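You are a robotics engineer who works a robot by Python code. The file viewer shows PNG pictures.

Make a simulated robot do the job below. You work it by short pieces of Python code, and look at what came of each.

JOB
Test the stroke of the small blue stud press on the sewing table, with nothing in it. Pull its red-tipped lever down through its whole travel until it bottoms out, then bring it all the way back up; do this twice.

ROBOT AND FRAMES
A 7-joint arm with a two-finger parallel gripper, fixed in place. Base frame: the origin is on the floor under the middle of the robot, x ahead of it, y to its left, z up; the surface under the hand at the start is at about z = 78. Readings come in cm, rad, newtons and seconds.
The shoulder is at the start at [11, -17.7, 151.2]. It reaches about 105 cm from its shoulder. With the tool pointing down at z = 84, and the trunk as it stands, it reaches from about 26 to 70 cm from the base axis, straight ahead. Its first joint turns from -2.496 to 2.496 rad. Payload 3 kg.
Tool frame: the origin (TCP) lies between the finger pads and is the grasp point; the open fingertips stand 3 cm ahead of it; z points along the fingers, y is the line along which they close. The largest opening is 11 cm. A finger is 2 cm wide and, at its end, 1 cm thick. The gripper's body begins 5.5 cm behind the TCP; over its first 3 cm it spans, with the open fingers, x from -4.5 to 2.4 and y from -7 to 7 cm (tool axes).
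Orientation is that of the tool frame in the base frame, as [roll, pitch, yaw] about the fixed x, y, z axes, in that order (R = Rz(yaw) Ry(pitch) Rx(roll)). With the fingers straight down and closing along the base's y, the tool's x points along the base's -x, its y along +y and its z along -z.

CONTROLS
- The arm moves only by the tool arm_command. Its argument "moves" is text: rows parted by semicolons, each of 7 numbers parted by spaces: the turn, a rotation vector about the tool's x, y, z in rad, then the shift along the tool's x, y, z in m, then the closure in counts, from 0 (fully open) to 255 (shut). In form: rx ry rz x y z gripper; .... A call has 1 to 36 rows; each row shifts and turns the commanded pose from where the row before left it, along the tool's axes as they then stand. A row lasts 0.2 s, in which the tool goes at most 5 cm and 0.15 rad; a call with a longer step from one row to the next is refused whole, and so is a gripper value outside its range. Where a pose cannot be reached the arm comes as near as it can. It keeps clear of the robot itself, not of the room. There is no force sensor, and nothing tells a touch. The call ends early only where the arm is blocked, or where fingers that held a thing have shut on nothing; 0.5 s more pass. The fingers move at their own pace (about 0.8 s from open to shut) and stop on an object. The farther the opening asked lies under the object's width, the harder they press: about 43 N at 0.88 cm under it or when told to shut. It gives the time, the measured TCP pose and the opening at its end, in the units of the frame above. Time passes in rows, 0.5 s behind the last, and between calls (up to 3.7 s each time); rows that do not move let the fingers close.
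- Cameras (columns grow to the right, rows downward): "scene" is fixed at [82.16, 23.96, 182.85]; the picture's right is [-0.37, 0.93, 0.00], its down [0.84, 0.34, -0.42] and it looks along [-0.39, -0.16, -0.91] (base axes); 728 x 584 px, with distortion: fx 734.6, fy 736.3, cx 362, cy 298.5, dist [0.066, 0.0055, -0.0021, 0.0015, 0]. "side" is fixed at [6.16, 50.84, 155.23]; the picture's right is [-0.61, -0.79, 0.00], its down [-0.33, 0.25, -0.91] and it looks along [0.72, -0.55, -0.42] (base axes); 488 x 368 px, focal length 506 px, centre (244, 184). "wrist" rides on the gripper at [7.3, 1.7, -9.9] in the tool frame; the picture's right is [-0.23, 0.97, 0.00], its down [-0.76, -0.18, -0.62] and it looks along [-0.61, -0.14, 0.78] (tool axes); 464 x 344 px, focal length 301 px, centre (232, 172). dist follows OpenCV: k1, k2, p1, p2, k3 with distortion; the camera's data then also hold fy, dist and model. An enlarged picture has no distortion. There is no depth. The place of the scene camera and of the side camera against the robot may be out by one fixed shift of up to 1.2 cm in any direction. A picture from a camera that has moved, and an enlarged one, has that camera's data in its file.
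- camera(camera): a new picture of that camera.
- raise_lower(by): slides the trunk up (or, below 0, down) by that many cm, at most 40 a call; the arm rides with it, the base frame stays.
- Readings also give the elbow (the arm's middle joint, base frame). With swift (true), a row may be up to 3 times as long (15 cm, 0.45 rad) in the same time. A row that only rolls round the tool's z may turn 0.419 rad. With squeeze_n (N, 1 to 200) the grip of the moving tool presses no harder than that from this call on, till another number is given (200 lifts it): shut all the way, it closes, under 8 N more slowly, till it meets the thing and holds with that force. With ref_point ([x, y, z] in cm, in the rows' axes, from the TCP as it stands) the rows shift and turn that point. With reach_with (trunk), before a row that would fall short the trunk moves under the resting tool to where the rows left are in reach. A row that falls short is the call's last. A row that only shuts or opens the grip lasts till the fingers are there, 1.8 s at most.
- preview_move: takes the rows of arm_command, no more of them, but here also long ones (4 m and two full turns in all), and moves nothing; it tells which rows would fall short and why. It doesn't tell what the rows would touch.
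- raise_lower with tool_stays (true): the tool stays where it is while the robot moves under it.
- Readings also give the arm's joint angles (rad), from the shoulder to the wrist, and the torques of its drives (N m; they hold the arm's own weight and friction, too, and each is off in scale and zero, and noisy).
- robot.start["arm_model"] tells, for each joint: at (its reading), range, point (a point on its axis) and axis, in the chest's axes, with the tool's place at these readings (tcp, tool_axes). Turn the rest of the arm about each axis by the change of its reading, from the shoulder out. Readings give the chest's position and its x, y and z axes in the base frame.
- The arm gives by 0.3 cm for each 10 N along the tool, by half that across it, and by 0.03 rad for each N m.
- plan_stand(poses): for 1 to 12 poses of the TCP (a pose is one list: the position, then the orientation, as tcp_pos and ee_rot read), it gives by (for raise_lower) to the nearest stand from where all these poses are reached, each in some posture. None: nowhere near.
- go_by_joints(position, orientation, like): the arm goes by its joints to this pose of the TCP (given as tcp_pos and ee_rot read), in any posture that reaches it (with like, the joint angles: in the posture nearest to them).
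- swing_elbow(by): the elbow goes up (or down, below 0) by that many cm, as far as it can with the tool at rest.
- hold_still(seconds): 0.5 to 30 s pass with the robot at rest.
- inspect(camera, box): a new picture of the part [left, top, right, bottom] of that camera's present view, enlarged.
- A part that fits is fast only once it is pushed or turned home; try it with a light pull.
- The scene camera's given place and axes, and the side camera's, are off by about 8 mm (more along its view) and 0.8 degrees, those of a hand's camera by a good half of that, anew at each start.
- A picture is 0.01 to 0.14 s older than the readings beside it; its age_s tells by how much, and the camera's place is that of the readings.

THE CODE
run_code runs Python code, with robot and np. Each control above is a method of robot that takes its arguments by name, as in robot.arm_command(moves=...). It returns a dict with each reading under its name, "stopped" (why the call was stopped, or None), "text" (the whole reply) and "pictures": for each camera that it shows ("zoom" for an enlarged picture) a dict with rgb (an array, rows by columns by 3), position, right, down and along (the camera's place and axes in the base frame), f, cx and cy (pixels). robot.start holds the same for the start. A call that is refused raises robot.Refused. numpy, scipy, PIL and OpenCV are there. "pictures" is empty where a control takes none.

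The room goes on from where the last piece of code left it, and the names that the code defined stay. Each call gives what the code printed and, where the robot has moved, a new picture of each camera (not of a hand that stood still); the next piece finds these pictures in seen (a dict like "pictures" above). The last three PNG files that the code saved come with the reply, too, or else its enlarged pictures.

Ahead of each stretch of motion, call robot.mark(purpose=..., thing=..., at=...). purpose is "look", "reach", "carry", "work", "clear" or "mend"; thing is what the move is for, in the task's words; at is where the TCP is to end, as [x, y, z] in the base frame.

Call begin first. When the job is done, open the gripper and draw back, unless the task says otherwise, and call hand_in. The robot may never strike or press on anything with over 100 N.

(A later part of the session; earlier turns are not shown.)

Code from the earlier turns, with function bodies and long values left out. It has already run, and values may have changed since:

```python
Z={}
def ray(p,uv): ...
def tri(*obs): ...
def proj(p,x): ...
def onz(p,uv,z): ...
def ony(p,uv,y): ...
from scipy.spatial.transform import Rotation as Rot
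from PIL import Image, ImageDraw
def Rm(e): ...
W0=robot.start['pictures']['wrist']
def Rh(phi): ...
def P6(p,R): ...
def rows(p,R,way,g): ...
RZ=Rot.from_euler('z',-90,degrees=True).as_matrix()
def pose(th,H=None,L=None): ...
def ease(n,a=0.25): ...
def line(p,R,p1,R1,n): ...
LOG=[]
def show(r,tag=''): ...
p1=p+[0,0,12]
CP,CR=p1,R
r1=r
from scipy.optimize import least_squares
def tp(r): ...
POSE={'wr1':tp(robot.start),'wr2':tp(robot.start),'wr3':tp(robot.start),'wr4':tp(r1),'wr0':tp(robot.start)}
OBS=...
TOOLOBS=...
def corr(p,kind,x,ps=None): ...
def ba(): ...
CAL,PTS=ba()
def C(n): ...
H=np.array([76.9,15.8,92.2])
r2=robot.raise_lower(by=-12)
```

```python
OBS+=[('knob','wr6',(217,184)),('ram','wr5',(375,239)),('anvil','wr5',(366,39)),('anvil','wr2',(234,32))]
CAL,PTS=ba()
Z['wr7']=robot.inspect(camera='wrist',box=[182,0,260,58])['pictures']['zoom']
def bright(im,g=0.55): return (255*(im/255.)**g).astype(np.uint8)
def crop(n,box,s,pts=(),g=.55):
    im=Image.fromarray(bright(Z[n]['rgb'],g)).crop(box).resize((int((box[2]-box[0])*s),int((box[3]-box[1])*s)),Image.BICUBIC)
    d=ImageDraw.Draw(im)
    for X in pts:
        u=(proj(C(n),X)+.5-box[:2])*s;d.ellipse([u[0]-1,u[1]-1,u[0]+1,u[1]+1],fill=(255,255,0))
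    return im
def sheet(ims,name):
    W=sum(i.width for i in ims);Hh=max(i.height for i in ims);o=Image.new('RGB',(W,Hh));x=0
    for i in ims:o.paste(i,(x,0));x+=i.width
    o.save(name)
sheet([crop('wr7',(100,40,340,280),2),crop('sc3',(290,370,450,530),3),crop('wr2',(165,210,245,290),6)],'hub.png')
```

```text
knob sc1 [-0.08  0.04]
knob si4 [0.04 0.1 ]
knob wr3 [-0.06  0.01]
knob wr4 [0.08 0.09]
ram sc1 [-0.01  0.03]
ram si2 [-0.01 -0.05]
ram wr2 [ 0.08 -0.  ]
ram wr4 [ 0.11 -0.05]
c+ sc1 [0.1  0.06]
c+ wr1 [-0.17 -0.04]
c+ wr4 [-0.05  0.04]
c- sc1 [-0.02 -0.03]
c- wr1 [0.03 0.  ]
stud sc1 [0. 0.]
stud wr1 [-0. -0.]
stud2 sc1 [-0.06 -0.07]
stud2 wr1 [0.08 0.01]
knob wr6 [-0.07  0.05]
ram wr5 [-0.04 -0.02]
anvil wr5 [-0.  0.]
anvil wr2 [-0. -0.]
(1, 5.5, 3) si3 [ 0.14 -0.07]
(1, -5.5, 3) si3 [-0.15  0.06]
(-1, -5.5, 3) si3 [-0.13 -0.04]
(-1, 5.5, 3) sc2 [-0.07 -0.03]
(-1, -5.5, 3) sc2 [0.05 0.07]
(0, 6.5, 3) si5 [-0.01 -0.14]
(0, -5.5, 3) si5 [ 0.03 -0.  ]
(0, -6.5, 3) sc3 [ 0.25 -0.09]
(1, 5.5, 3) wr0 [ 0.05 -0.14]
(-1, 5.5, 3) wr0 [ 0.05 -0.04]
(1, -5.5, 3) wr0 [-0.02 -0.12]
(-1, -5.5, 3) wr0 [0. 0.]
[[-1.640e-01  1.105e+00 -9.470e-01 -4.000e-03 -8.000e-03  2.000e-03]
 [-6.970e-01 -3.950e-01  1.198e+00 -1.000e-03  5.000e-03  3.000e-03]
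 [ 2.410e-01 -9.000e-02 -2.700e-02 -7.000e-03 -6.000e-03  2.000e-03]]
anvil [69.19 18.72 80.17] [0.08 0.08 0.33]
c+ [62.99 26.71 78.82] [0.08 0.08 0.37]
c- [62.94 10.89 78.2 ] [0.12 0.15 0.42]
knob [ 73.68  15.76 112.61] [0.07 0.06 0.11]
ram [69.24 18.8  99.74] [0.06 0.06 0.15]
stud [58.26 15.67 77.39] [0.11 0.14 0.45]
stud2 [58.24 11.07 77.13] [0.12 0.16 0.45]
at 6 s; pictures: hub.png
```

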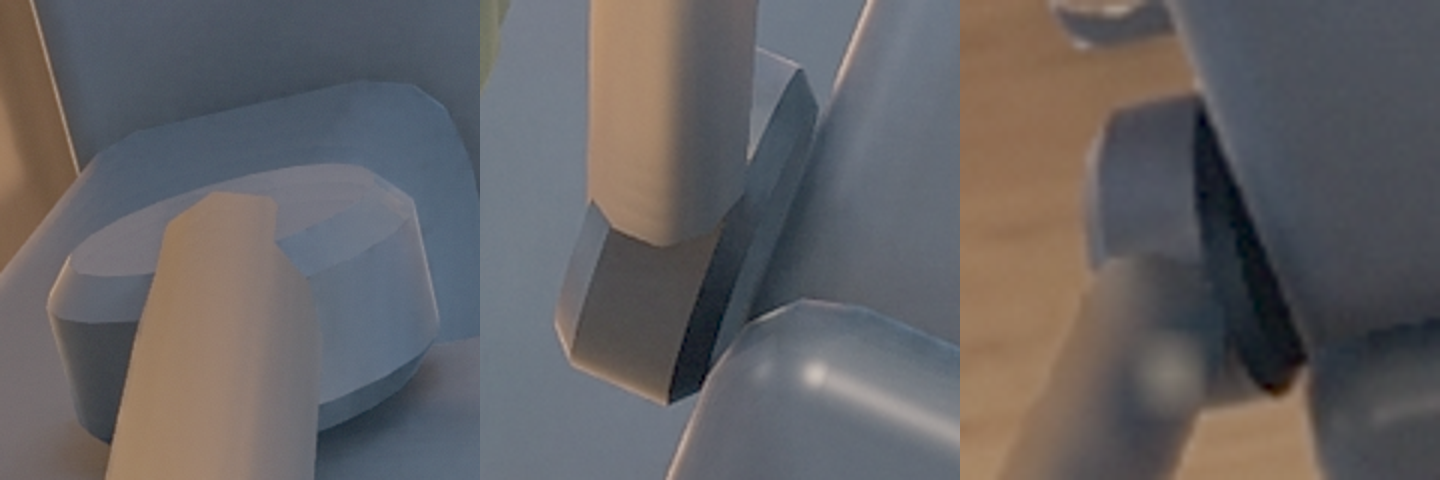

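```python
hub,e=tri((C('wr7'),(221,189.5)),(C('sc3'),(359,443)),(C('wr2'),(204.5,251.2)));print(hub,e)
def circ(c,r,dy): return [c+[r*np.cos(a),dy,r*np.sin(a)] for a in np.linspace(0,2*np.pi,40)]
pts=circ(hub,1.6,.42)+circ(hub,1.6,-.42)+circ(hub,1.32,-.7)+circ(hub,1.32,.7)
sheet([crop('wr7',(100,40,340,280),2,pts),crop('sc3',(290,370,450,530),3,pts),crop('wr2',(165,210,245,290),6,pts),crop('si2',(190,90,290,190),4.8,pts)],'hub.png')
v=PTS['knob']-hub;print(np.linalg.norm(v),np.degrees(np.arctan2(-v[0],v[2])))
o,d=ray(C('wr2'),(222,68));print('ram bottom',o+d*(69.22-o[0])/d[0])
o,d=ray(C('wr2'),(224,62));print('ram tip',o+d*(69.22-o[0])/d[0])
print([onz(C('sc1'),uv,78.6) for uv in [(274,106),(645,252),(77,570)]],[onz(C('wr1'),uv,78.6) for uv in [(159,54),(283,25),(313,161)]])
crop('wr2',(180,0,280,100),6).save('ram.png')
```

```text
[76.78 15.93 91.94] [0.08, 0.11, 0.1]
20.90542281029938 8.51793479650731
ram bottom [69.22       18.59462837 85.27899264]
ram tip [69.22       18.61150199 84.46483801]
[array([63.03, 10.98, 78.6 ]), array([62.93, 26.61, 78.6 ]), array([81.74, 10.89, 78.6 ])] [array([62.83, 11.01, 78.6 ]), array([63.11, 26.83, 78.6 ]), array([81.96, 26.39, 78.6 ])]
at 6 s; pictures: hub.png, ram.png
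```

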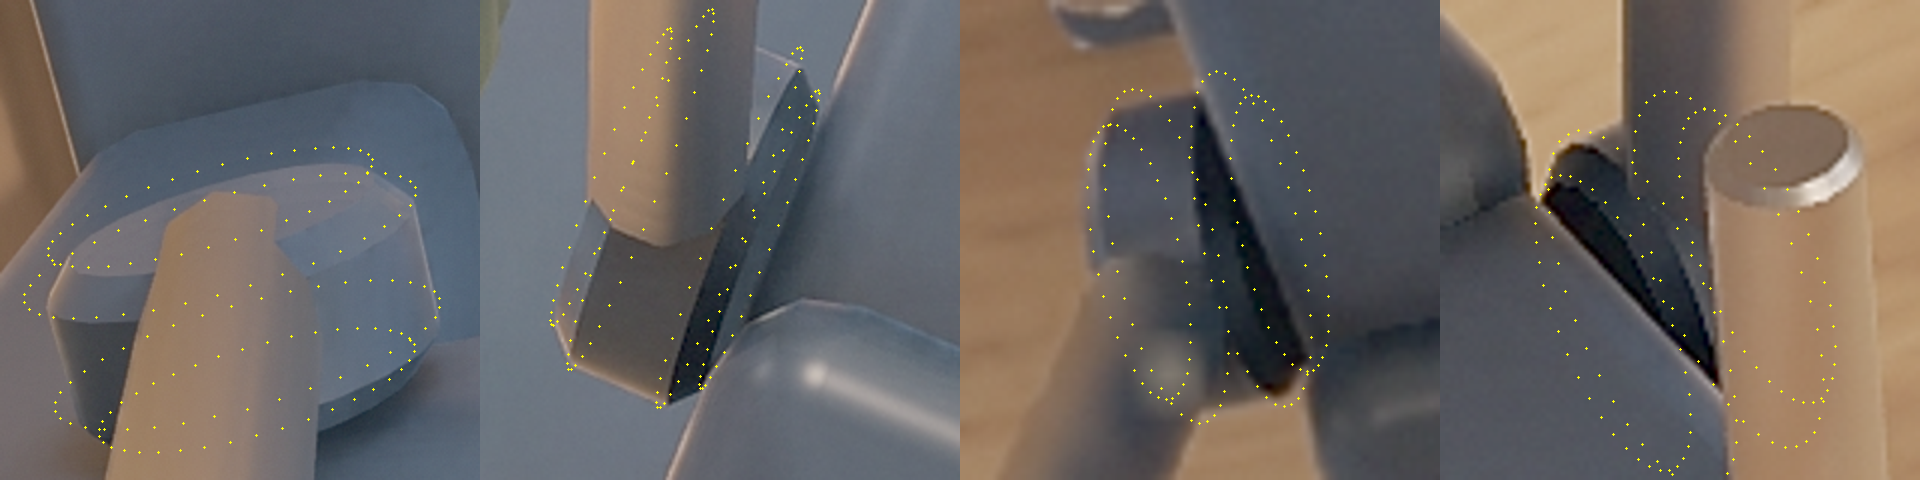

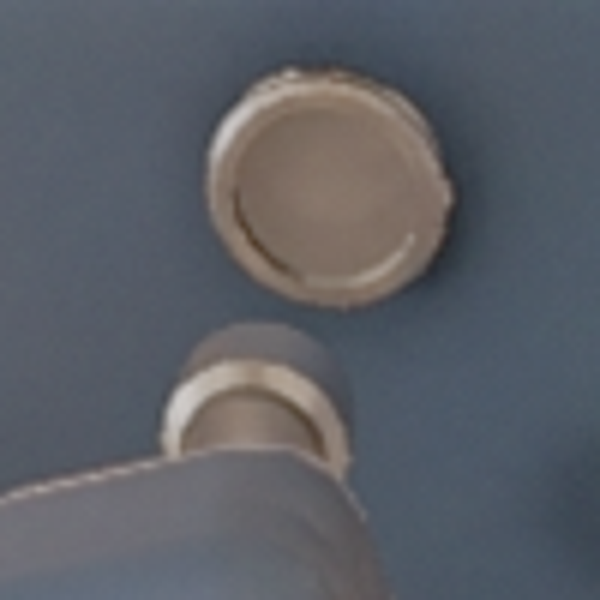

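```python
H=np.array([76.78,15.8,92.0]);L=19.4
p,R=pose(8.7);pm,Rmm=tp(r2)
way=line(pm,Rmm,p,R,4)+[(p,R)]
robot.mark(purpose='reach',thing='red-tipped lever of the stud press',at=[float(x) for x in p])
r3=robot.arm_command(moves=rows(pm,Rmm,way,[20,50,85,120,255]),squeeze_n=20);print(r3['text'])
CP,CR=p,R;TH=8.7
def state(r,th=None):
    p,R=tp(r);v=p-H;a=np.degrees(np.arctan2(-v[0],v[2]));rad=np.hypot(v[0],v[2])
    zb=-R[:,2];ph=np.degrees(np.arctan2(-zb[0],zb[2]))
    print('t %.1f cmd %.1f | ang %.2f rad %.2f y %.2f hand %.2f w %.2f'%(r['clock'],TH if th is None else th,a,rad,p[1],ph,r['grip_width']),'tq',r['joint torques'],r['stopped'])
    return a,rad,ph
state(r3)
Z['wr8']=robot.inspect(camera='wrist',box=[130,0,390,195])['pictures']['zoom']
```

```text
clock: 10.6
tcp_pos: [73.49, 15.53, 111.12]
ee_rot: [-3.0, -0.001, -1.566]
grip_width: 3.49
joint angles: [-0.134, 0.613, -0.255, 0.021, 0.045, -0.592, -0.927]
joint torques: [0.05, 21.71, 4.8, 10.69, -1.1, 4.39, -0.47]
elbow: [52.78, 2.36, 133.42]
joints allow a turn about the tool's z of: [4.189, -1.92]
trunk travel left (down, up): [-69.9, 19.1]
chest position: [0.21, 0.01, 130.73]
chest axes: [[1.0, 0.0001, -0.0016], [-0.0001, 1.0, 0.0005], [0.0016, -0.0005, 1.0]]
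t 10.6 cmd 8.7 | ang 9.76 rad 19.40 y 15.53 hand 8.11 w 3.49 tq [0.05, 21.71, 4.8, 10.69, -1.1, 4.39, -0.47] None
at 11 s; pictures: scene, wrist, side, 089_zoom.png
```

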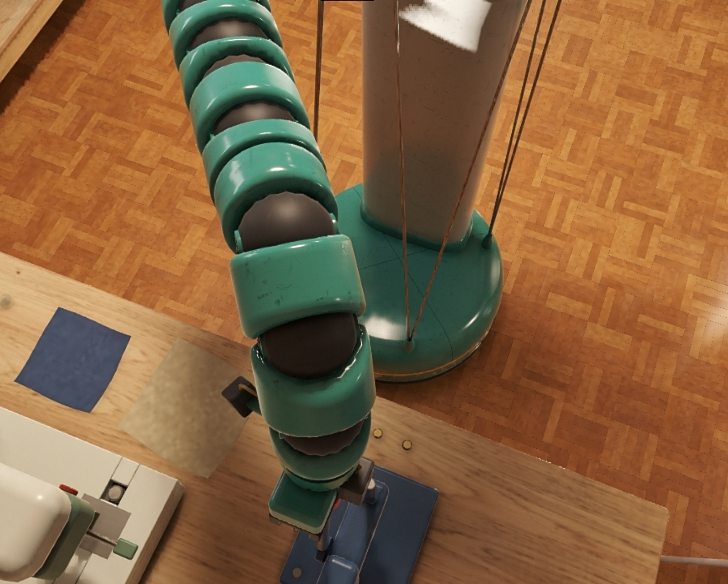

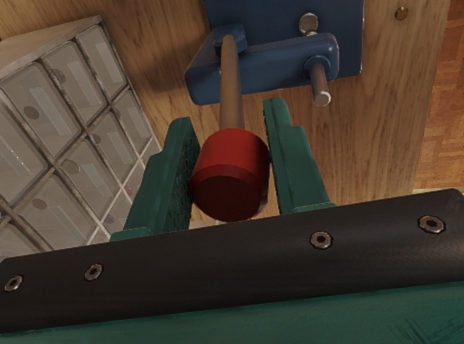

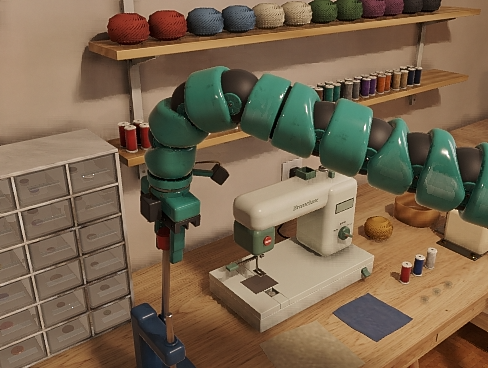

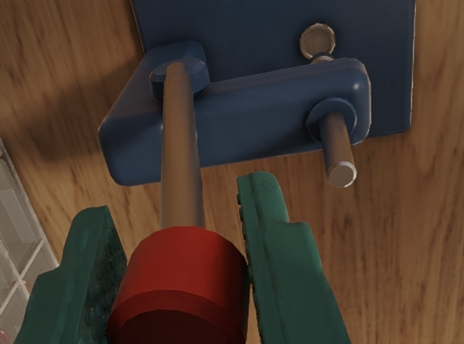

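```python
print('hub',proj(C('wr8'),hub),'ram',proj(C('wr8'),PTS['ram']),'anvil',proj(C('wr8'),PTS['anvil']))
Z['wr9']=robot.inspect(camera='wrist',box=[140,90,320,225])['pictures']['zoom']
print('knob',proj(C('wr9'),PTS['knob']))
Z['si6']=robot.inspect(camera='side',box=[110,190,230,280])['pictures']['zoom']
pm,Rmm=tp(r3)
ax=(PTS['knob']-hub);ax/=np.linalg.norm(ax);e2=np.cross([0,1,0],ax)
def ring(c,r,ax=ax): 
    e2=np.cross([0,1,0],ax);return [c+r*(np.cos(a)*np.array([0,1,0])+np.sin(a)*e2) for a in np.linspace(0,2*np.pi,40)]
pts=ring(PTS['knob'],1.3)+ring(PTS['knob']-.3*ax,1.6)+ring(PTS['knob']-2.9*ax,1.6)
tpts=[pm+Rmm@np.array([x,y,3]) for x in(-1,1) for y in(-1.745,1.745,2.745)]
sheet([crop('wr6',(100,20,360,280),2,pts),crop('wr9',(0,0,464,344),1.5,pts+tpts),crop('si6',(100,50,400,368),1.6,pts+tpts)],'k.png')
```

```text
hub [177.06662282  76.32344913] ram [340.64673324 173.59031113] anvil [318.35360167  40.35491294]
knob [217.89583438 278.28817493]
at 11 s; pictures: k.png
```

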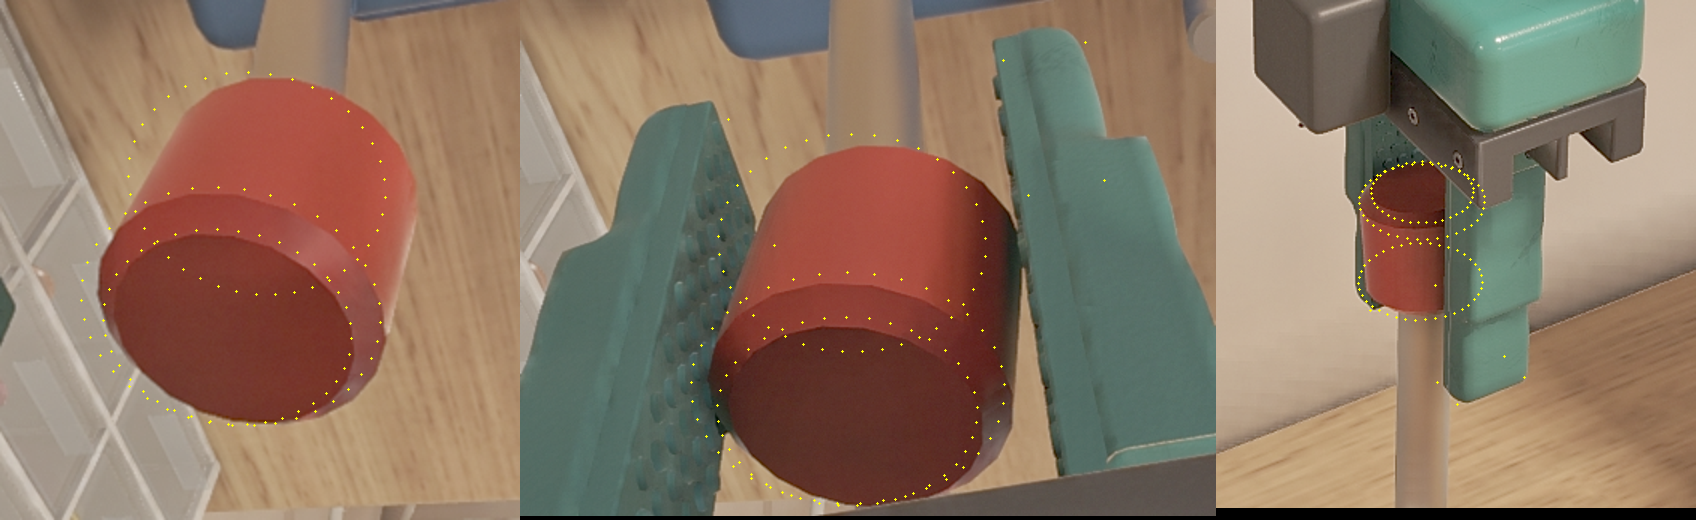

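```python
pm2,Rm2=tp(r2);po,Ro=p1-[0,0,12],Rh(9)@RZ
pt,Rt=pose(8.7)
CP=po+Ro@Rm2.T@(pt-pm2);CR=Ro@Rm2.T@Rt;print(CP)
H=np.array([76.78,15.72,92.0]);L=19.38
def gp(th):
    t=np.radians(th)
    return H+L*np.array([-np.sin(t),0,np.cos(t)]),Rh(th-1.5)@RZ
TH=8.35
def arcway(ths):
    p0,R0_=gp(TH);dp=CP-p0;dr=Rot.from_matrix(CR@R0_.T).as_rotvec();way=[]
    for i,t in enumerate(ths):
        k=max(0,1-(i+1)/min(len(ths),5));p,R=gp(t)
        way.append((p+k*dp,Rot.from_rotvec(k*dr).as_matrix()@R))
    return way
def arc(th1=None,n=None,ths=None):
    global CP,CR,TH
    if ths is None: ths=TH+(th1-TH)*ease(n)
    way=arcway(ths);mv=rows(CP,CR,way,255)
    r=robot.arm_command(moves=mv);CP,CR=way[-1];TH=float(ths[-1]);LOG.append((TH,CP,CR,r));state(r);return r
print(robot.preview_move(moves=rows(CP,CR,arcway(np.linspace(12,110,25)),255))['text'])
robot.mark(purpose='work',thing='red-tipped lever of the stud press: first pull down',at=[float(x) for x in gp(42)[0]])
r=arc(42,10);print(r['text'])
Z['wr10']=robot.inspect(camera='wrist',box=[150,0,464,235])['pictures']['zoom']
Z['si7']=robot.inspect(camera='side',box=[115,288,215,368])['pictures']['zoom']
print('hub',proj(C('wr10'),hub),'anvil',proj(C('wr10'),PTS['anvil']))
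```

```text
[ 73.97716088  15.55157911 111.07904395]
every row is in reach
t 13.7 cmd 42.0 | ang 41.68 rad 19.64 y 15.72 hand 39.85 w 3.43 tq [-1.31, 4.98, -1.38, -1.4, -0.8, -3.08, -0.35] None
clock: 13.7
tcp_pos: [63.72, 15.72, 106.67]
ee_rot: [-2.446, 0.004, -1.568]
grip_width: 3.43
joint angles: [-0.387, 0.251, -0.548, 0.419, -1.347, -0.562, -1.393]
joint torques: [-1.31, 4.98, -1.38, -1.4, -0.8, -3.08, -0.35]
elbow: [30.08, 11.59, 113.2]
joints allow a turn about the tool's z of: [4.363, -1.571]
trunk travel left (down, up): [-69.9, 19.1]
chest position: [0.27, -0.03, 131.1]
chest axes: [[1.0, 0.0, -0.0015], [0.0, 1.0, 0.0001], [0.0015, -0.0001, 1.0]]
hub [114.64367033  56.83888463] anvil [310.22570484  34.14127635]
at 14 s; pictures: scene, wrist, side, 095_zoom.png, 096_zoom.png
```

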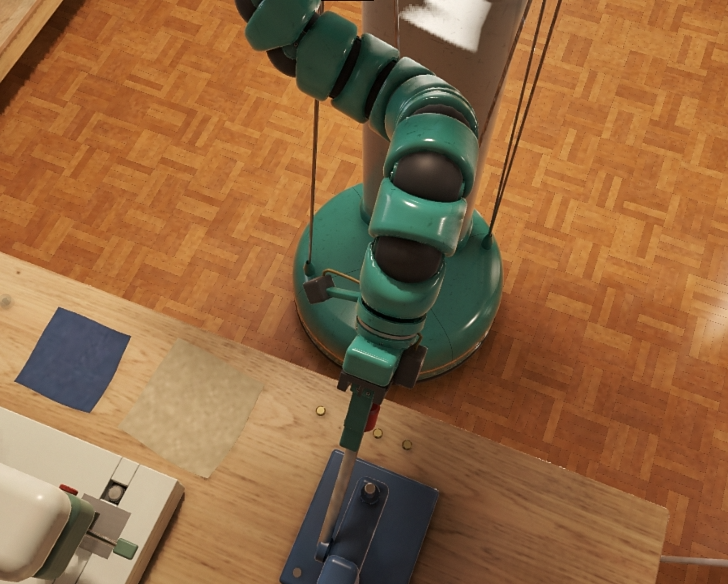

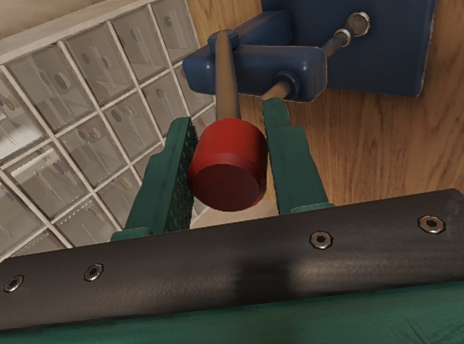

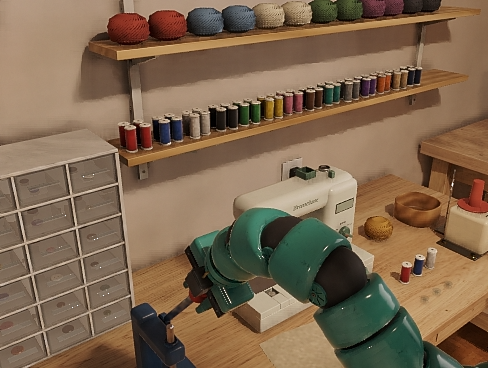

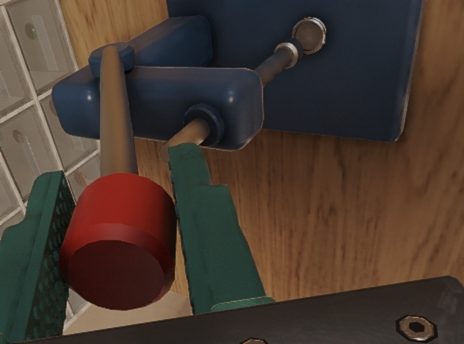

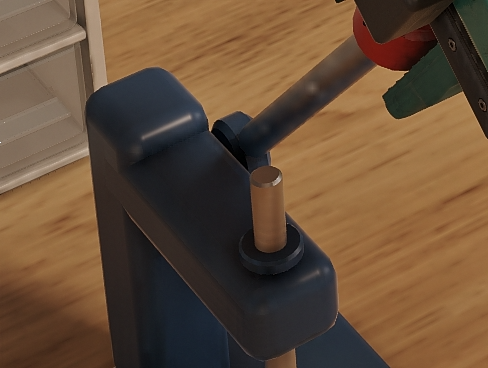

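```python
def onaxis(n,uv,xy=None):
    xy=PTS['ram'][:2] if xy is None else xy
    zs=np.arange(76,104,.01);q=C(n);e=[np.linalg.norm(proj(q,[*xy,z])-uv) for z in zs];i=np.argmin(e);return round(zs[i],2),round(e[i],1)
z0=onaxis('si2',(261,121));z1=onaxis('si7',(266,175));print(z0,z1,(z0[0]-z1[0])/(41.68-9.76))
Z['wr11']=robot.inspect(camera='wrist',box=[305,0,385,60])['pictures']['zoom']
def hring(z,r,xy=(69.21,18.75)): return [np.array([xy[0]+r*np.cos(a),xy[1]+r*np.sin(a),z]) for a in np.linspace(0,2*np.pi,30)]
dz=z0[0]-z1[0]
sheet([crop('wr11',(100,30,420,320),2,hring(80.2,1.1)+hring(85.3-dz,.75)+hring(86.2-dz,.75)),crop('wr2',(180,0,280,100),5.8,hring(80.2,1.1)+hring(85.3,.75)+hring(86.2,.75))],'ram.png')
AM=robot.start['arm_model']
def fk(q):
    R=np.eye(3);t=np.zeros(3);axs=[];pts=[]
    for i in range(7):
        a=np.array(AM['axis'][i]);p=np.array(AM['point'][i]);axs.append(R@a);pts.append(R@p+t)
        Ri=Rot.from_rotvec(a*(q[i]-AM['at'][i])).as_matrix();t=t+R@(p-Ri@p);R=R@Ri
    return R@np.array(AM['tcp'])+t,np.array(axs),np.array(pts)
for rr in (r2,r3,r):
    p,axs,pts=fk(rr['joint angles']);print((np.array(rr['chest axes']).T@p+rr['chest position']).round(2),rr['tcp_pos'])
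p,axs,pts=fk(r3['joint angles'])
for nm,ax_ in (('scaled',axs),('unit',axs/np.linalg.norm(axs,axis=1)[:,None])):
    J=np.cross(ax_,(p-pts)/100);dt=np.array(r3['joint torques'])-r2['joint torques']
    F=np.linalg.lstsq(J,dt,rcond=None)[0];print(nm,F,J@F-dt)
```

```text
(np.float64(99.68), np.float64(0.2)) (np.float64(97.18), np.float64(1.0)) 0.07832080200501253
[ 72.43  16.2  111.22] [72.32, 16.65, 112.07]
[ 72.78  15.31 111.19] [73.49, 15.53, 111.12]
[60.23 19.77 98.62] [63.72, 15.72, 106.67]
scaled [6.5785624  2.80238838 0.14126032] [-0.60053812 -0.06964073  0.59828512  0.0688895   0.27804583 -0.19384974
  0.03970379]
unit [21.41381253 11.04753457  0.46640482] [-0.80008752  0.20806639  0.93112323 -0.80773758 -0.40227534  0.37613237
  0.03906135]
at 14 s; pictures: ram.png
```

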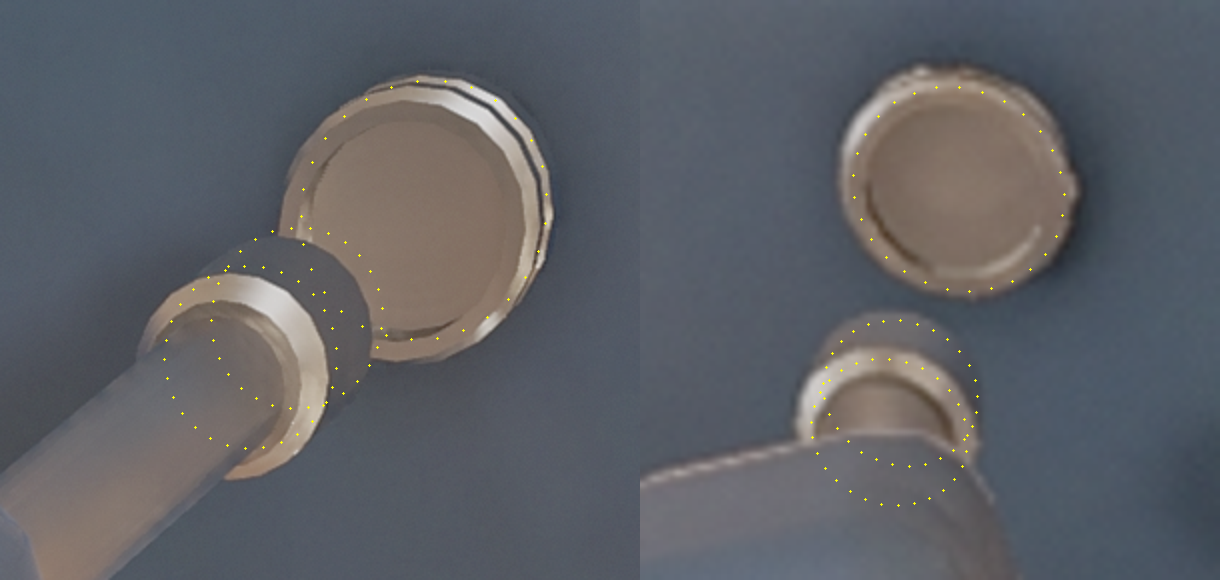

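```python
L=19.5
robot.mark(purpose='work',thing='red-tipped lever of the stud press: first pull down to the stop',at=[float(x) for x in gp(76)[0]])
r=arc(62,8)
def lag(r):
    v=np.array(r['tcp_pos'])-H;return TH-np.degrees(np.arctan2(-v[0],v[2]))
lag0=lag(r)
while TH<70 and lag(r)<1.3 and r['stopped'] is None and r['grip_width']<3.6:
    r=arc(ths=[TH+1.4,TH+2.8])
Z['wr12']=robot.inspect(camera='wrist',box=[290,0,430,105])['pictures']['zoom']
Z['si8']=robot.inspect(camera='side',box=[115,288,215,368])['pictures']['zoom']
```

```text
t 15.6 cmd 62.0 | ang 61.62 rad 19.65 y 15.76 hand 59.91 w 3.42 tq [-1.91, -1.98, -3.35, -4.15, -0.09, -5.93, -0.41] None
t 16.2 cmd 64.8 | ang 64.02 rad 19.66 y 15.73 hand 63.06 w 3.44 tq [-2.45, -2.89, -3.62, -3.28, -0.38, -5.9, -0.6] None
t 17.1 cmd 67.6 | ang 67.02 rad 19.67 y 15.83 hand 65.52 w 3.44 tq [-2.58, -4.7, -3.72, -7.25, 0.15, -5.95, -0.41] None
t 17.8 cmd 70.4 | ang 69.38 rad 19.60 y 15.74 hand 68.62 w 3.43 tq [-2.94, -5.4, -4.36, -8.74, 0.28, -5.9, -0.57] None
at 18 s; pictures: scene, wrist, side, 103_zoom.png, 104_zoom.png
```

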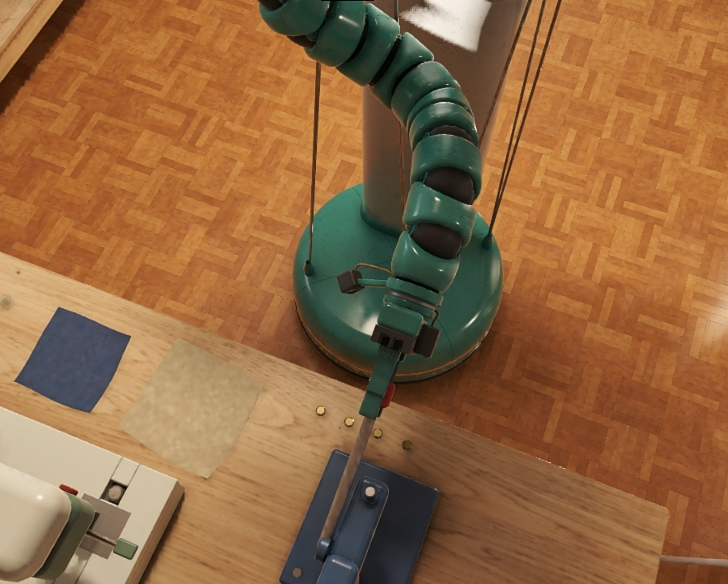

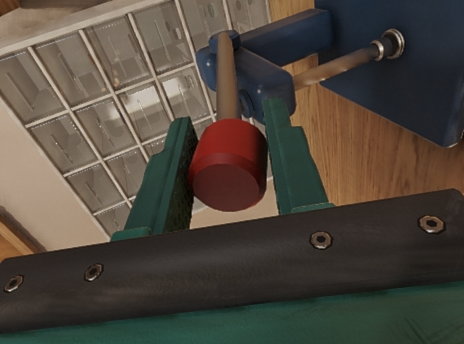

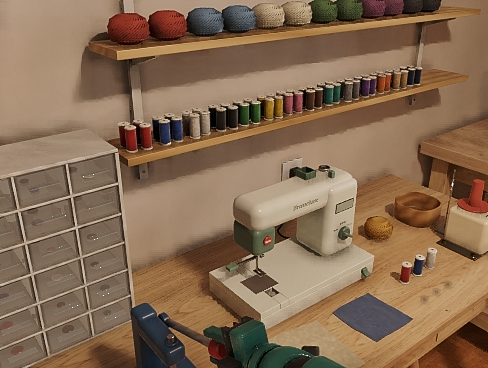

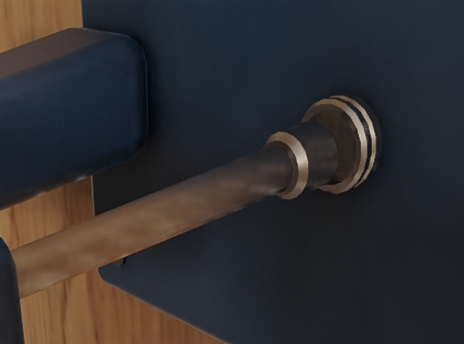

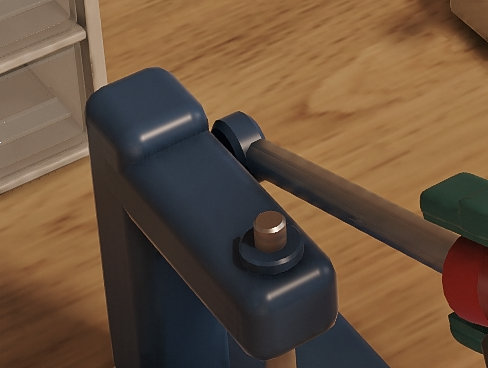

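```python
print(onaxis('si8',(269.5,220)))
while TH<82 and lag(r)<1.9 and r['stopped'] is None and r['grip_width']<3.6 and r['joint torques'][5]>-11:
    r=arc(ths=[TH+2.0])
Z['wr13']=robot.inspect(camera='wrist',box=[320,0,460,105])['pictures']['zoom']
Z['si9']=robot.inspect(camera='side',box=[115,288,215,368])['pictures']['zoom']
```

```text
(np.float64(95.05), np.float64(1.0))
t 18.4 cmd 72.4 | ang 71.57 rad 19.58 y 15.72 hand 70.57 w 3.42 tq [-3.32, -7.31, -4.1, -11.6, 0.28, -5.98, -0.51] None
t 19.1 cmd 74.4 | ang 73.64 rad 19.52 y 15.75 hand 72.40 w 3.42 tq [-2.4, -10.33, -3.12, -11.53, 0.28, -6.82, -0.49] None
t 19.8 cmd 76.4 | ang 75.66 rad 19.50 y 15.76 hand 74.35 w 3.42 tq [-2.67, -9.65, -4.23, -11.41, 0.37, -6.1, -0.45] None
t 20.3 cmd 78.4 | ang 77.30 rad 19.60 y 15.89 hand 76.35 w 3.43 tq [-3.21, -9.92, -3.82, -11.6, 0.24, -5.64, -0.4] None
t 20.9 cmd 80.4 | ang 78.14 rad 19.52 y 15.85 hand 78.47 w 3.50 tq [-5.24, -34.55, -7.69, -33.09, 2.31, -11.5, -0.45] None
at 21 s; pictures: scene, wrist, side, 111_zoom.png, 112_zoom.png
```

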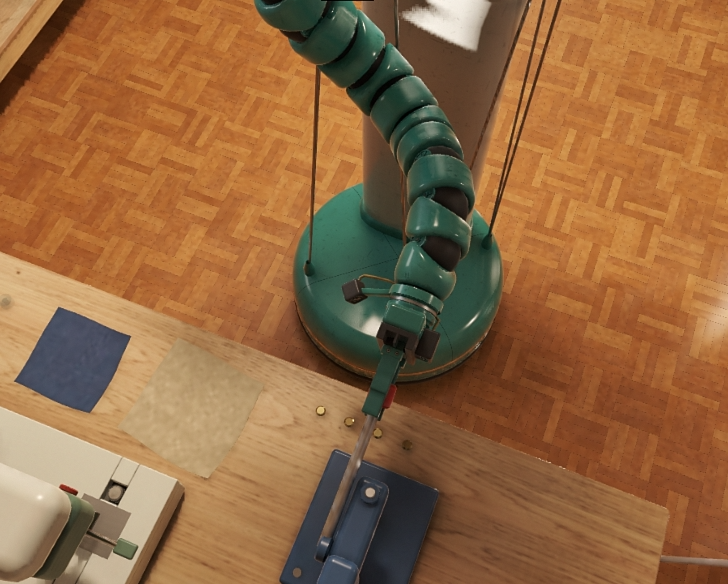

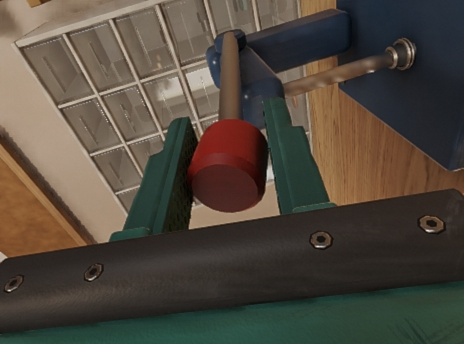

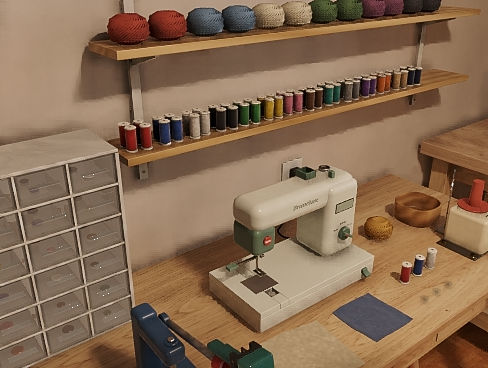

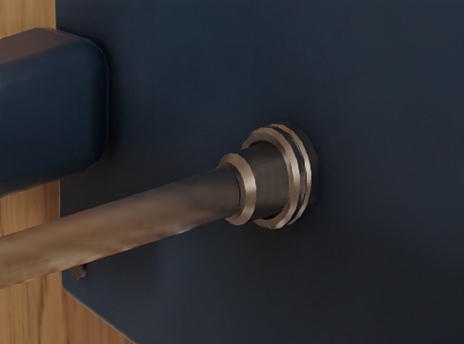

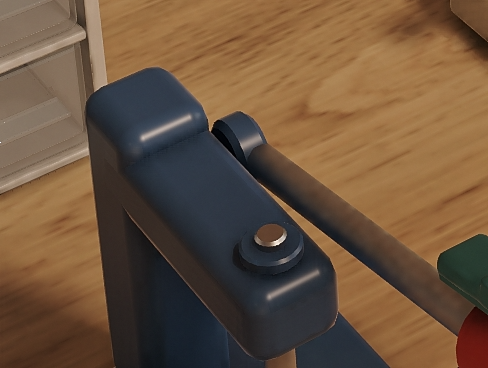

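```python
print(onaxis('si9',(270,233.5)))
ths=TH+(9.0-TH)*ease(22)
pv=robot.preview_move(moves=rows(CP,CR,arcway(ths),255))['text'];print(pv)
if pv.startswith('every'):
    robot.mark(purpose='work',thing='red-tipped lever of the stud press: first return all the way up',at=[float(x) for x in gp(9.0)[0]])
    r=arc(ths=ths);print(r['text'])
    Z['si10']=robot.inspect(camera='side',box=[115,288,215,368])['pictures']['zoom']
    sheet([crop(n,(190,20,330,290),2.5) for n in ('si2','si9','si10')],'cmp.png')
```

```text
(np.float64(94.41), np.float64(0.5))
every row is in reach
t 25.8 cmd 9.0 | ang 9.81 rad 19.43 y 15.81 hand 6.80 w 3.42 tq [-0.78, 28.28, 3.09, 10.84, -0.57, 1.85, -0.48] None
clock: 25.8
tcp_pos: [73.47, 15.81, 111.15]
ee_rot: [-3.023, -0.005, -1.569]
grip_width: 3.42
joint angles: [-0.197, 0.595, -0.215, 0.044, 0.016, -0.616, -0.948]
joint torques: [-0.78, 28.28, 3.09, 10.84, -0.57, 1.85, -0.48]
elbow: [52.5, 2.88, 132.55]
joints allow a turn about the tool's z of: [4.189, -1.92]
trunk travel left (down, up): [-69.9, 19.1]
chest position: [0.35, -0.01, 131.1]
chest axes: [[1.0, 0.0001, -0.0029], [-0.0001, 1.0, 0.0001], [0.0029, -0.0001, 1.0]]
at 26 s; pictures: scene, wrist, side, cmp.png
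```

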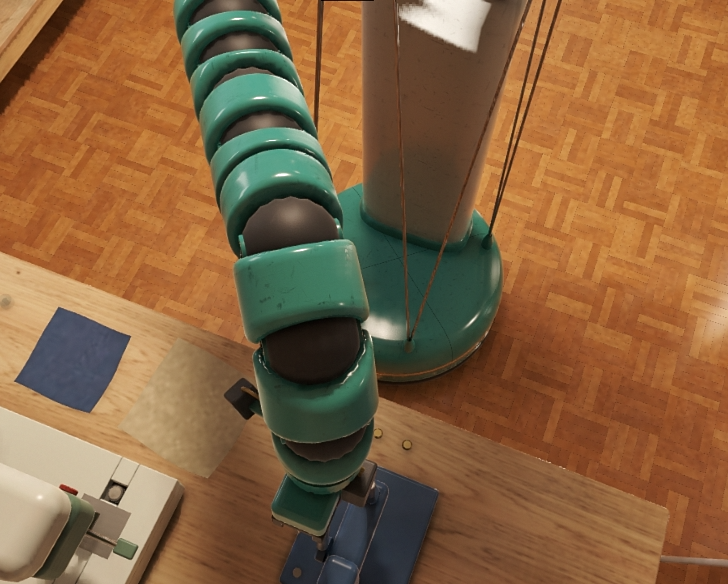

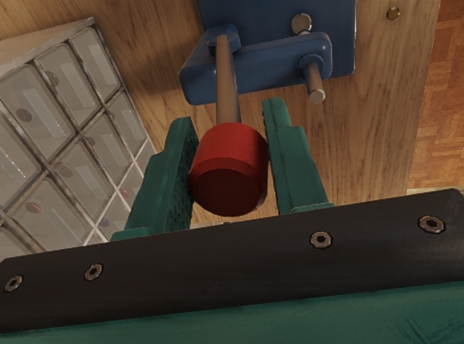

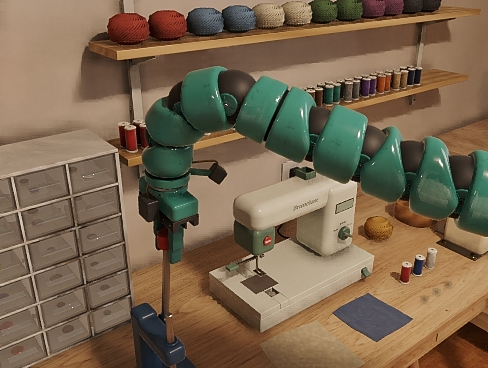

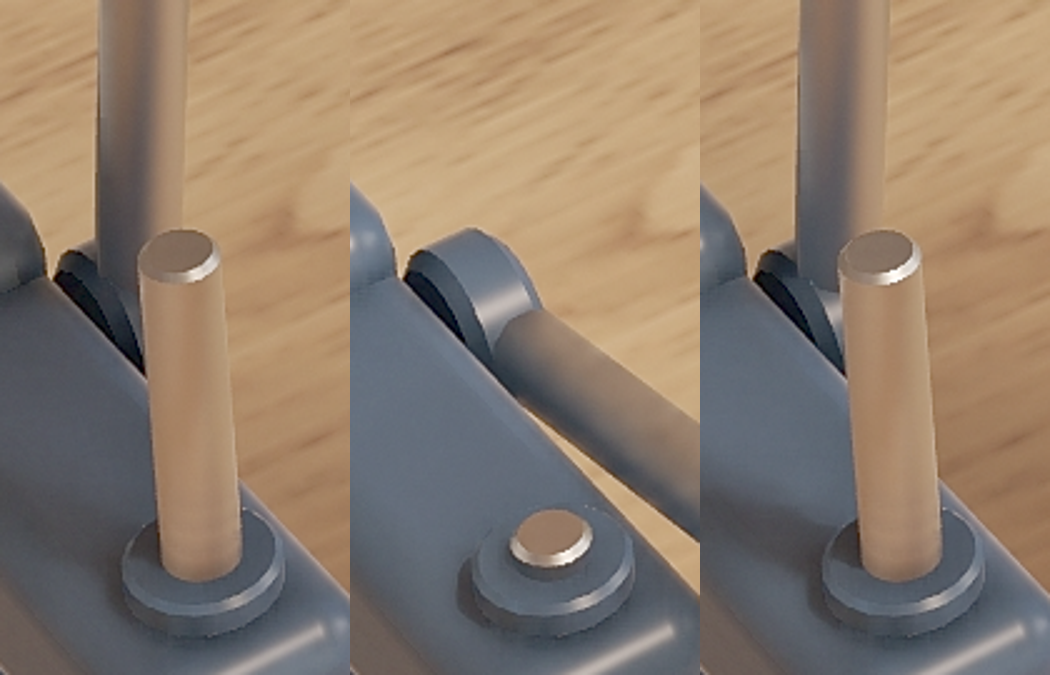

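```python
ths=TH+(80.1-TH)*ease(24,.3)
pv=robot.preview_move(moves=rows(CP,CR,arcway(ths),255))['text'];print(pv)
if pv.startswith('every'):
    robot.mark(purpose='work',thing='red-tipped lever of the stud press: second pull down to the stop',at=[float(x) for x in gp(78.3)[0]])
    r=arc(ths=ths);print(r['text'])
    Z['si11']=robot.inspect(camera='side',box=[115,288,215,368])['pictures']['zoom']
    Z['wr14']=robot.inspect(camera='wrist',box=[320,0,460,105])['pictures']['zoom']
    sheet([crop(n,(190,90,330,290),2.5) for n in ('si9','si11')]+[crop(n,(180,80,340,280),2.5) for n in ('wr13','wr14')],'cmp.png')
```

```text
every row is in reach
t 31.4 cmd 80.1 | ang 77.77 rad 19.65 y 15.87 hand 78.07 w 3.50 tq [1.4, -29.11, -2.44, -15.33, 0.66, -14.64, -0.21] None
clock: 31.4
tcp_pos: [57.58, 15.87, 96.16]
ee_rot: [-1.779, 0.005, -1.575]
grip_width: 3.5
joint angles: [-0.752, 0.061, -0.347, 0.454, -1.58, -0.272, -0.778]
joint torques: [1.4, -29.11, -2.44, -15.33, 0.66, -14.64, -0.21]
elbow: [16.56, 5.99, 94.67]
joints allow a turn about the tool's z of: [3.665, -2.269]
trunk travel left (down, up): [-69.9, 19.1]
chest position: [-0.12, 0.03, 130.7]
chest axes: [[1.0, 0.0, 0.0004], [0.0, 1.0, -0.0002], [-0.0004, 0.0002, 1.0]]
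at 31 s; pictures: scene, wrist, side, cmp.png
```

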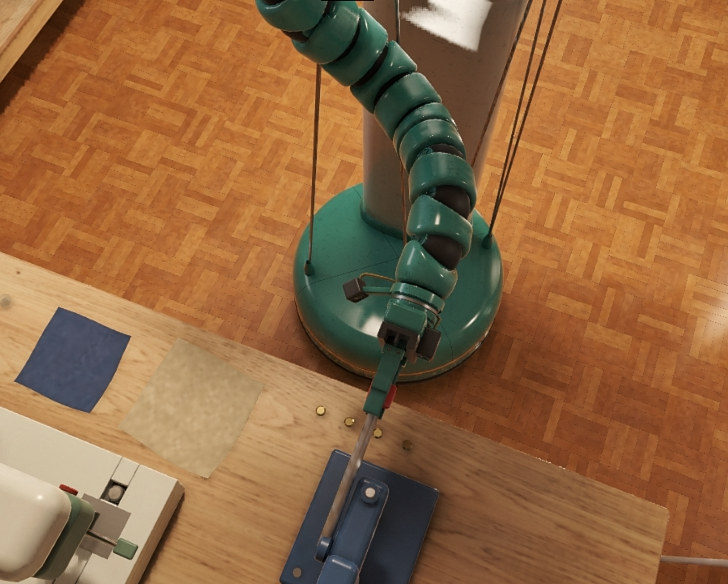

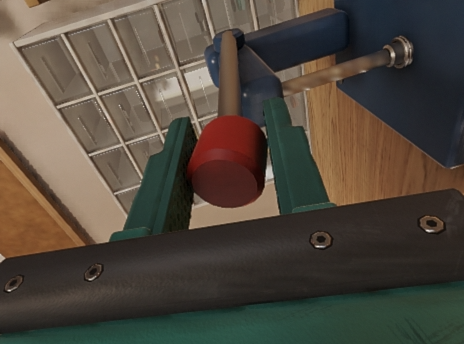

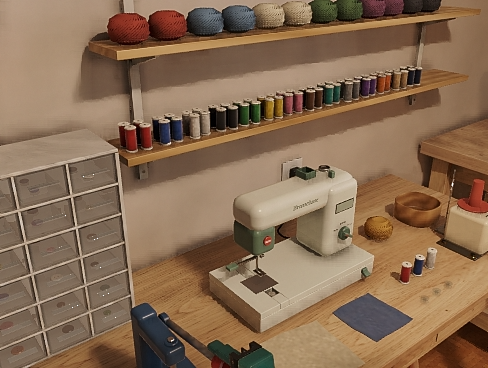

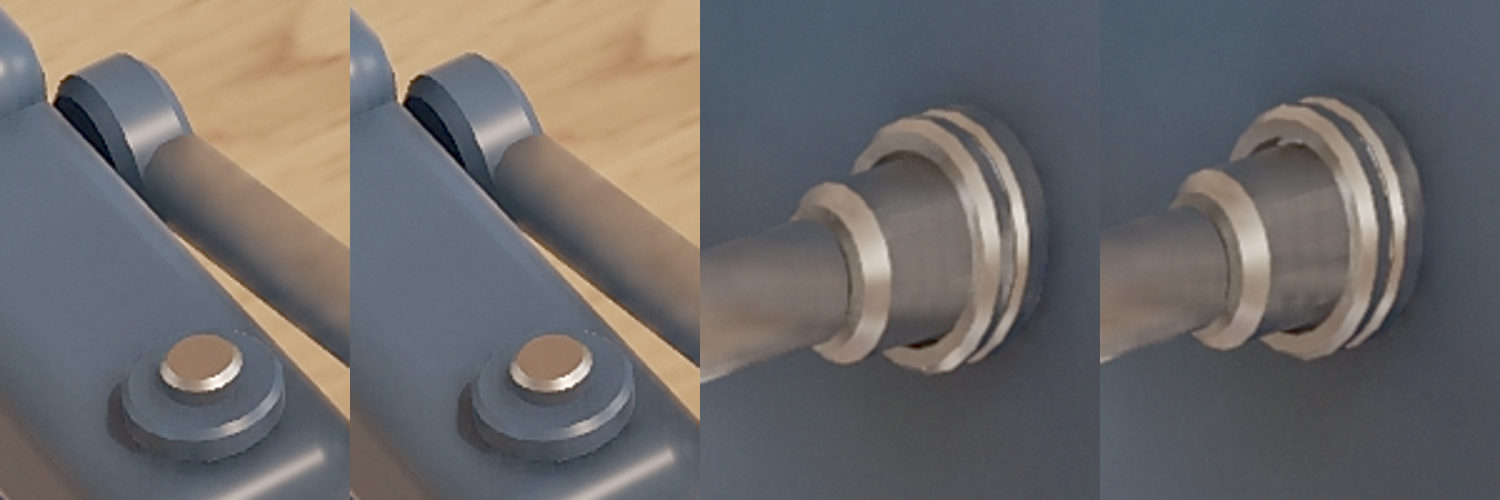

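```python
ths=TH+(9.0-TH)*ease(22)
pv=robot.preview_move(moves=rows(CP,CR,arcway(ths),255))['text'];print(pv)
if pv.startswith('every'):
    robot.mark(purpose='work',thing='red-tipped lever of the stud press: second return all the way up',at=[float(x) for x in gp(9.0)[0]])
    r=arc(ths=ths);print(r['text'])
    Z['si12']=robot.inspect(camera='side',box=[115,288,215,368])['pictures']['zoom']
    sheet([crop(n,(190,20,330,290),2.5) for n in ('si2','si10','si12')],'cmp.png')
```

```text
every row is in reach
t 36.4 cmd 9.0 | ang 9.97 rad 19.41 y 15.71 hand 7.02 w 3.42 tq [-0.81, 28.0, 3.5, 9.42, -0.49, 1.08, -0.43] None
clock: 36.4
tcp_pos: [73.42, 15.71, 111.12]
ee_rot: [-3.019, -0.001, -1.57]
grip_width: 3.42
joint angles: [-0.175, 0.599, -0.229, 0.042, 0.024, -0.613, -0.935]
joint torques: [-0.81, 28.0, 3.5, 9.42, -0.49, 1.08, -0.43]
elbow: [52.75, 2.79, 132.71]
joints allow a turn about the tool's z of: [4.189, -1.92]
trunk travel left (down, up): [-69.9, 19.1]
chest position: [0.38, 0.05, 130.84]
chest axes: [[1.0, 0.0, -0.0029], [0.0, 1.0, 0.0001], [0.0029, -0.0001, 1.0]]
at 36 s; pictures: scene, wrist, side, cmp.png
```

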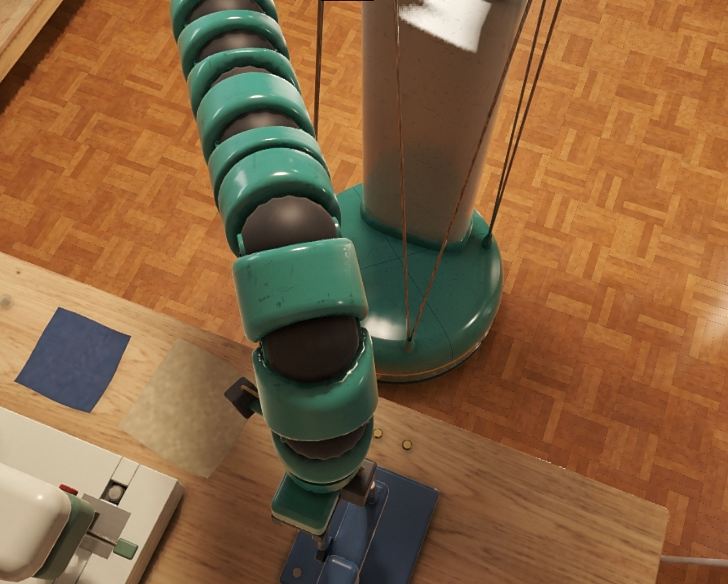

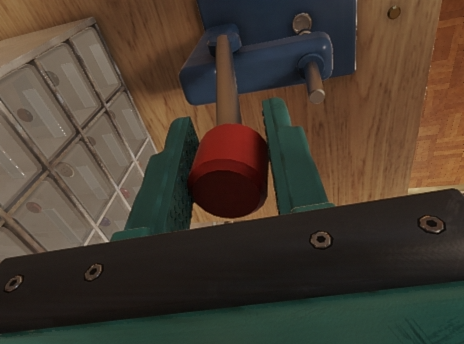

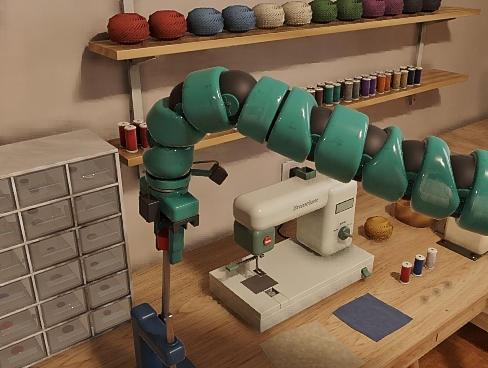

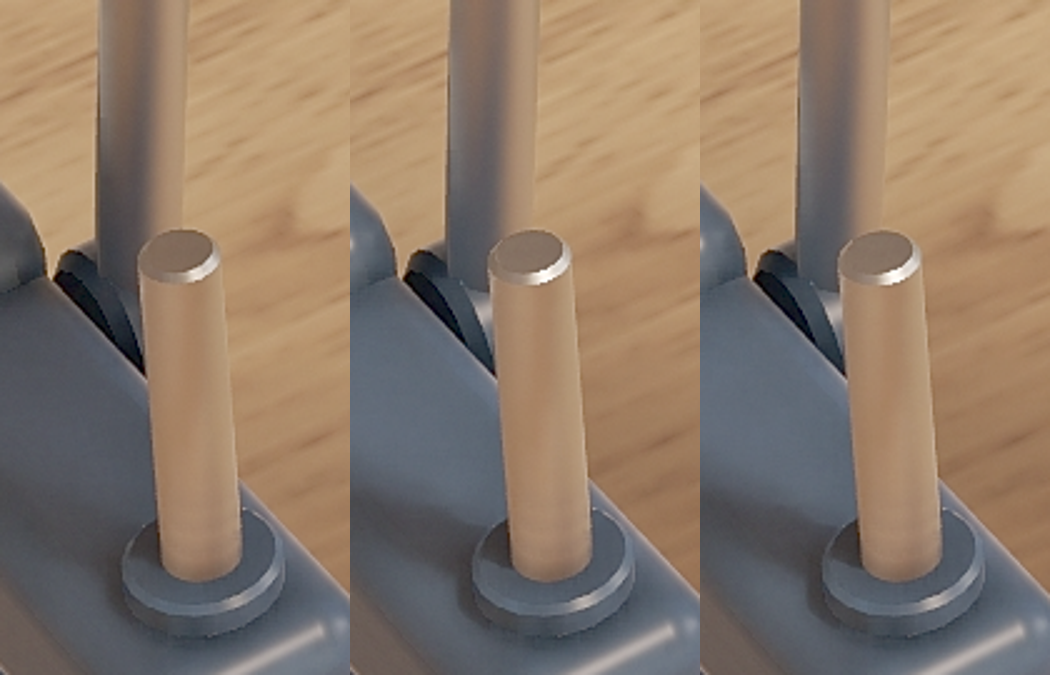

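```python
robot.mark(purpose='clear',thing='red-tipped lever of the stud press',at=[73.6,15.7,126.2])
r=robot.arm_command(moves='0 0 0 0 0 0 0');show(r)
if r['grip_width']>9:
    r=robot.raise_lower(by=15);show(r)
Z['si13']=robot.inspect(camera='side',box=[100,210,240,368])['pictures']['zoom']
sheet([crop(n,(100,0,400,368),2,g=.8) for n in ('si1','si13')],'cmp.png')
```

```text
t 37.4 tcp [73.42, 15.69, 111.18] rot [-3.007, 0.004, -1.568] w 10.99 stopped None
 t 39.9 tcp [73.62, 15.73, 126.14] rot [-3.007, 0.004, -1.568] w 10.99 stopped None
at 40 s; pictures: scene, wrist, side, cmp.png
```

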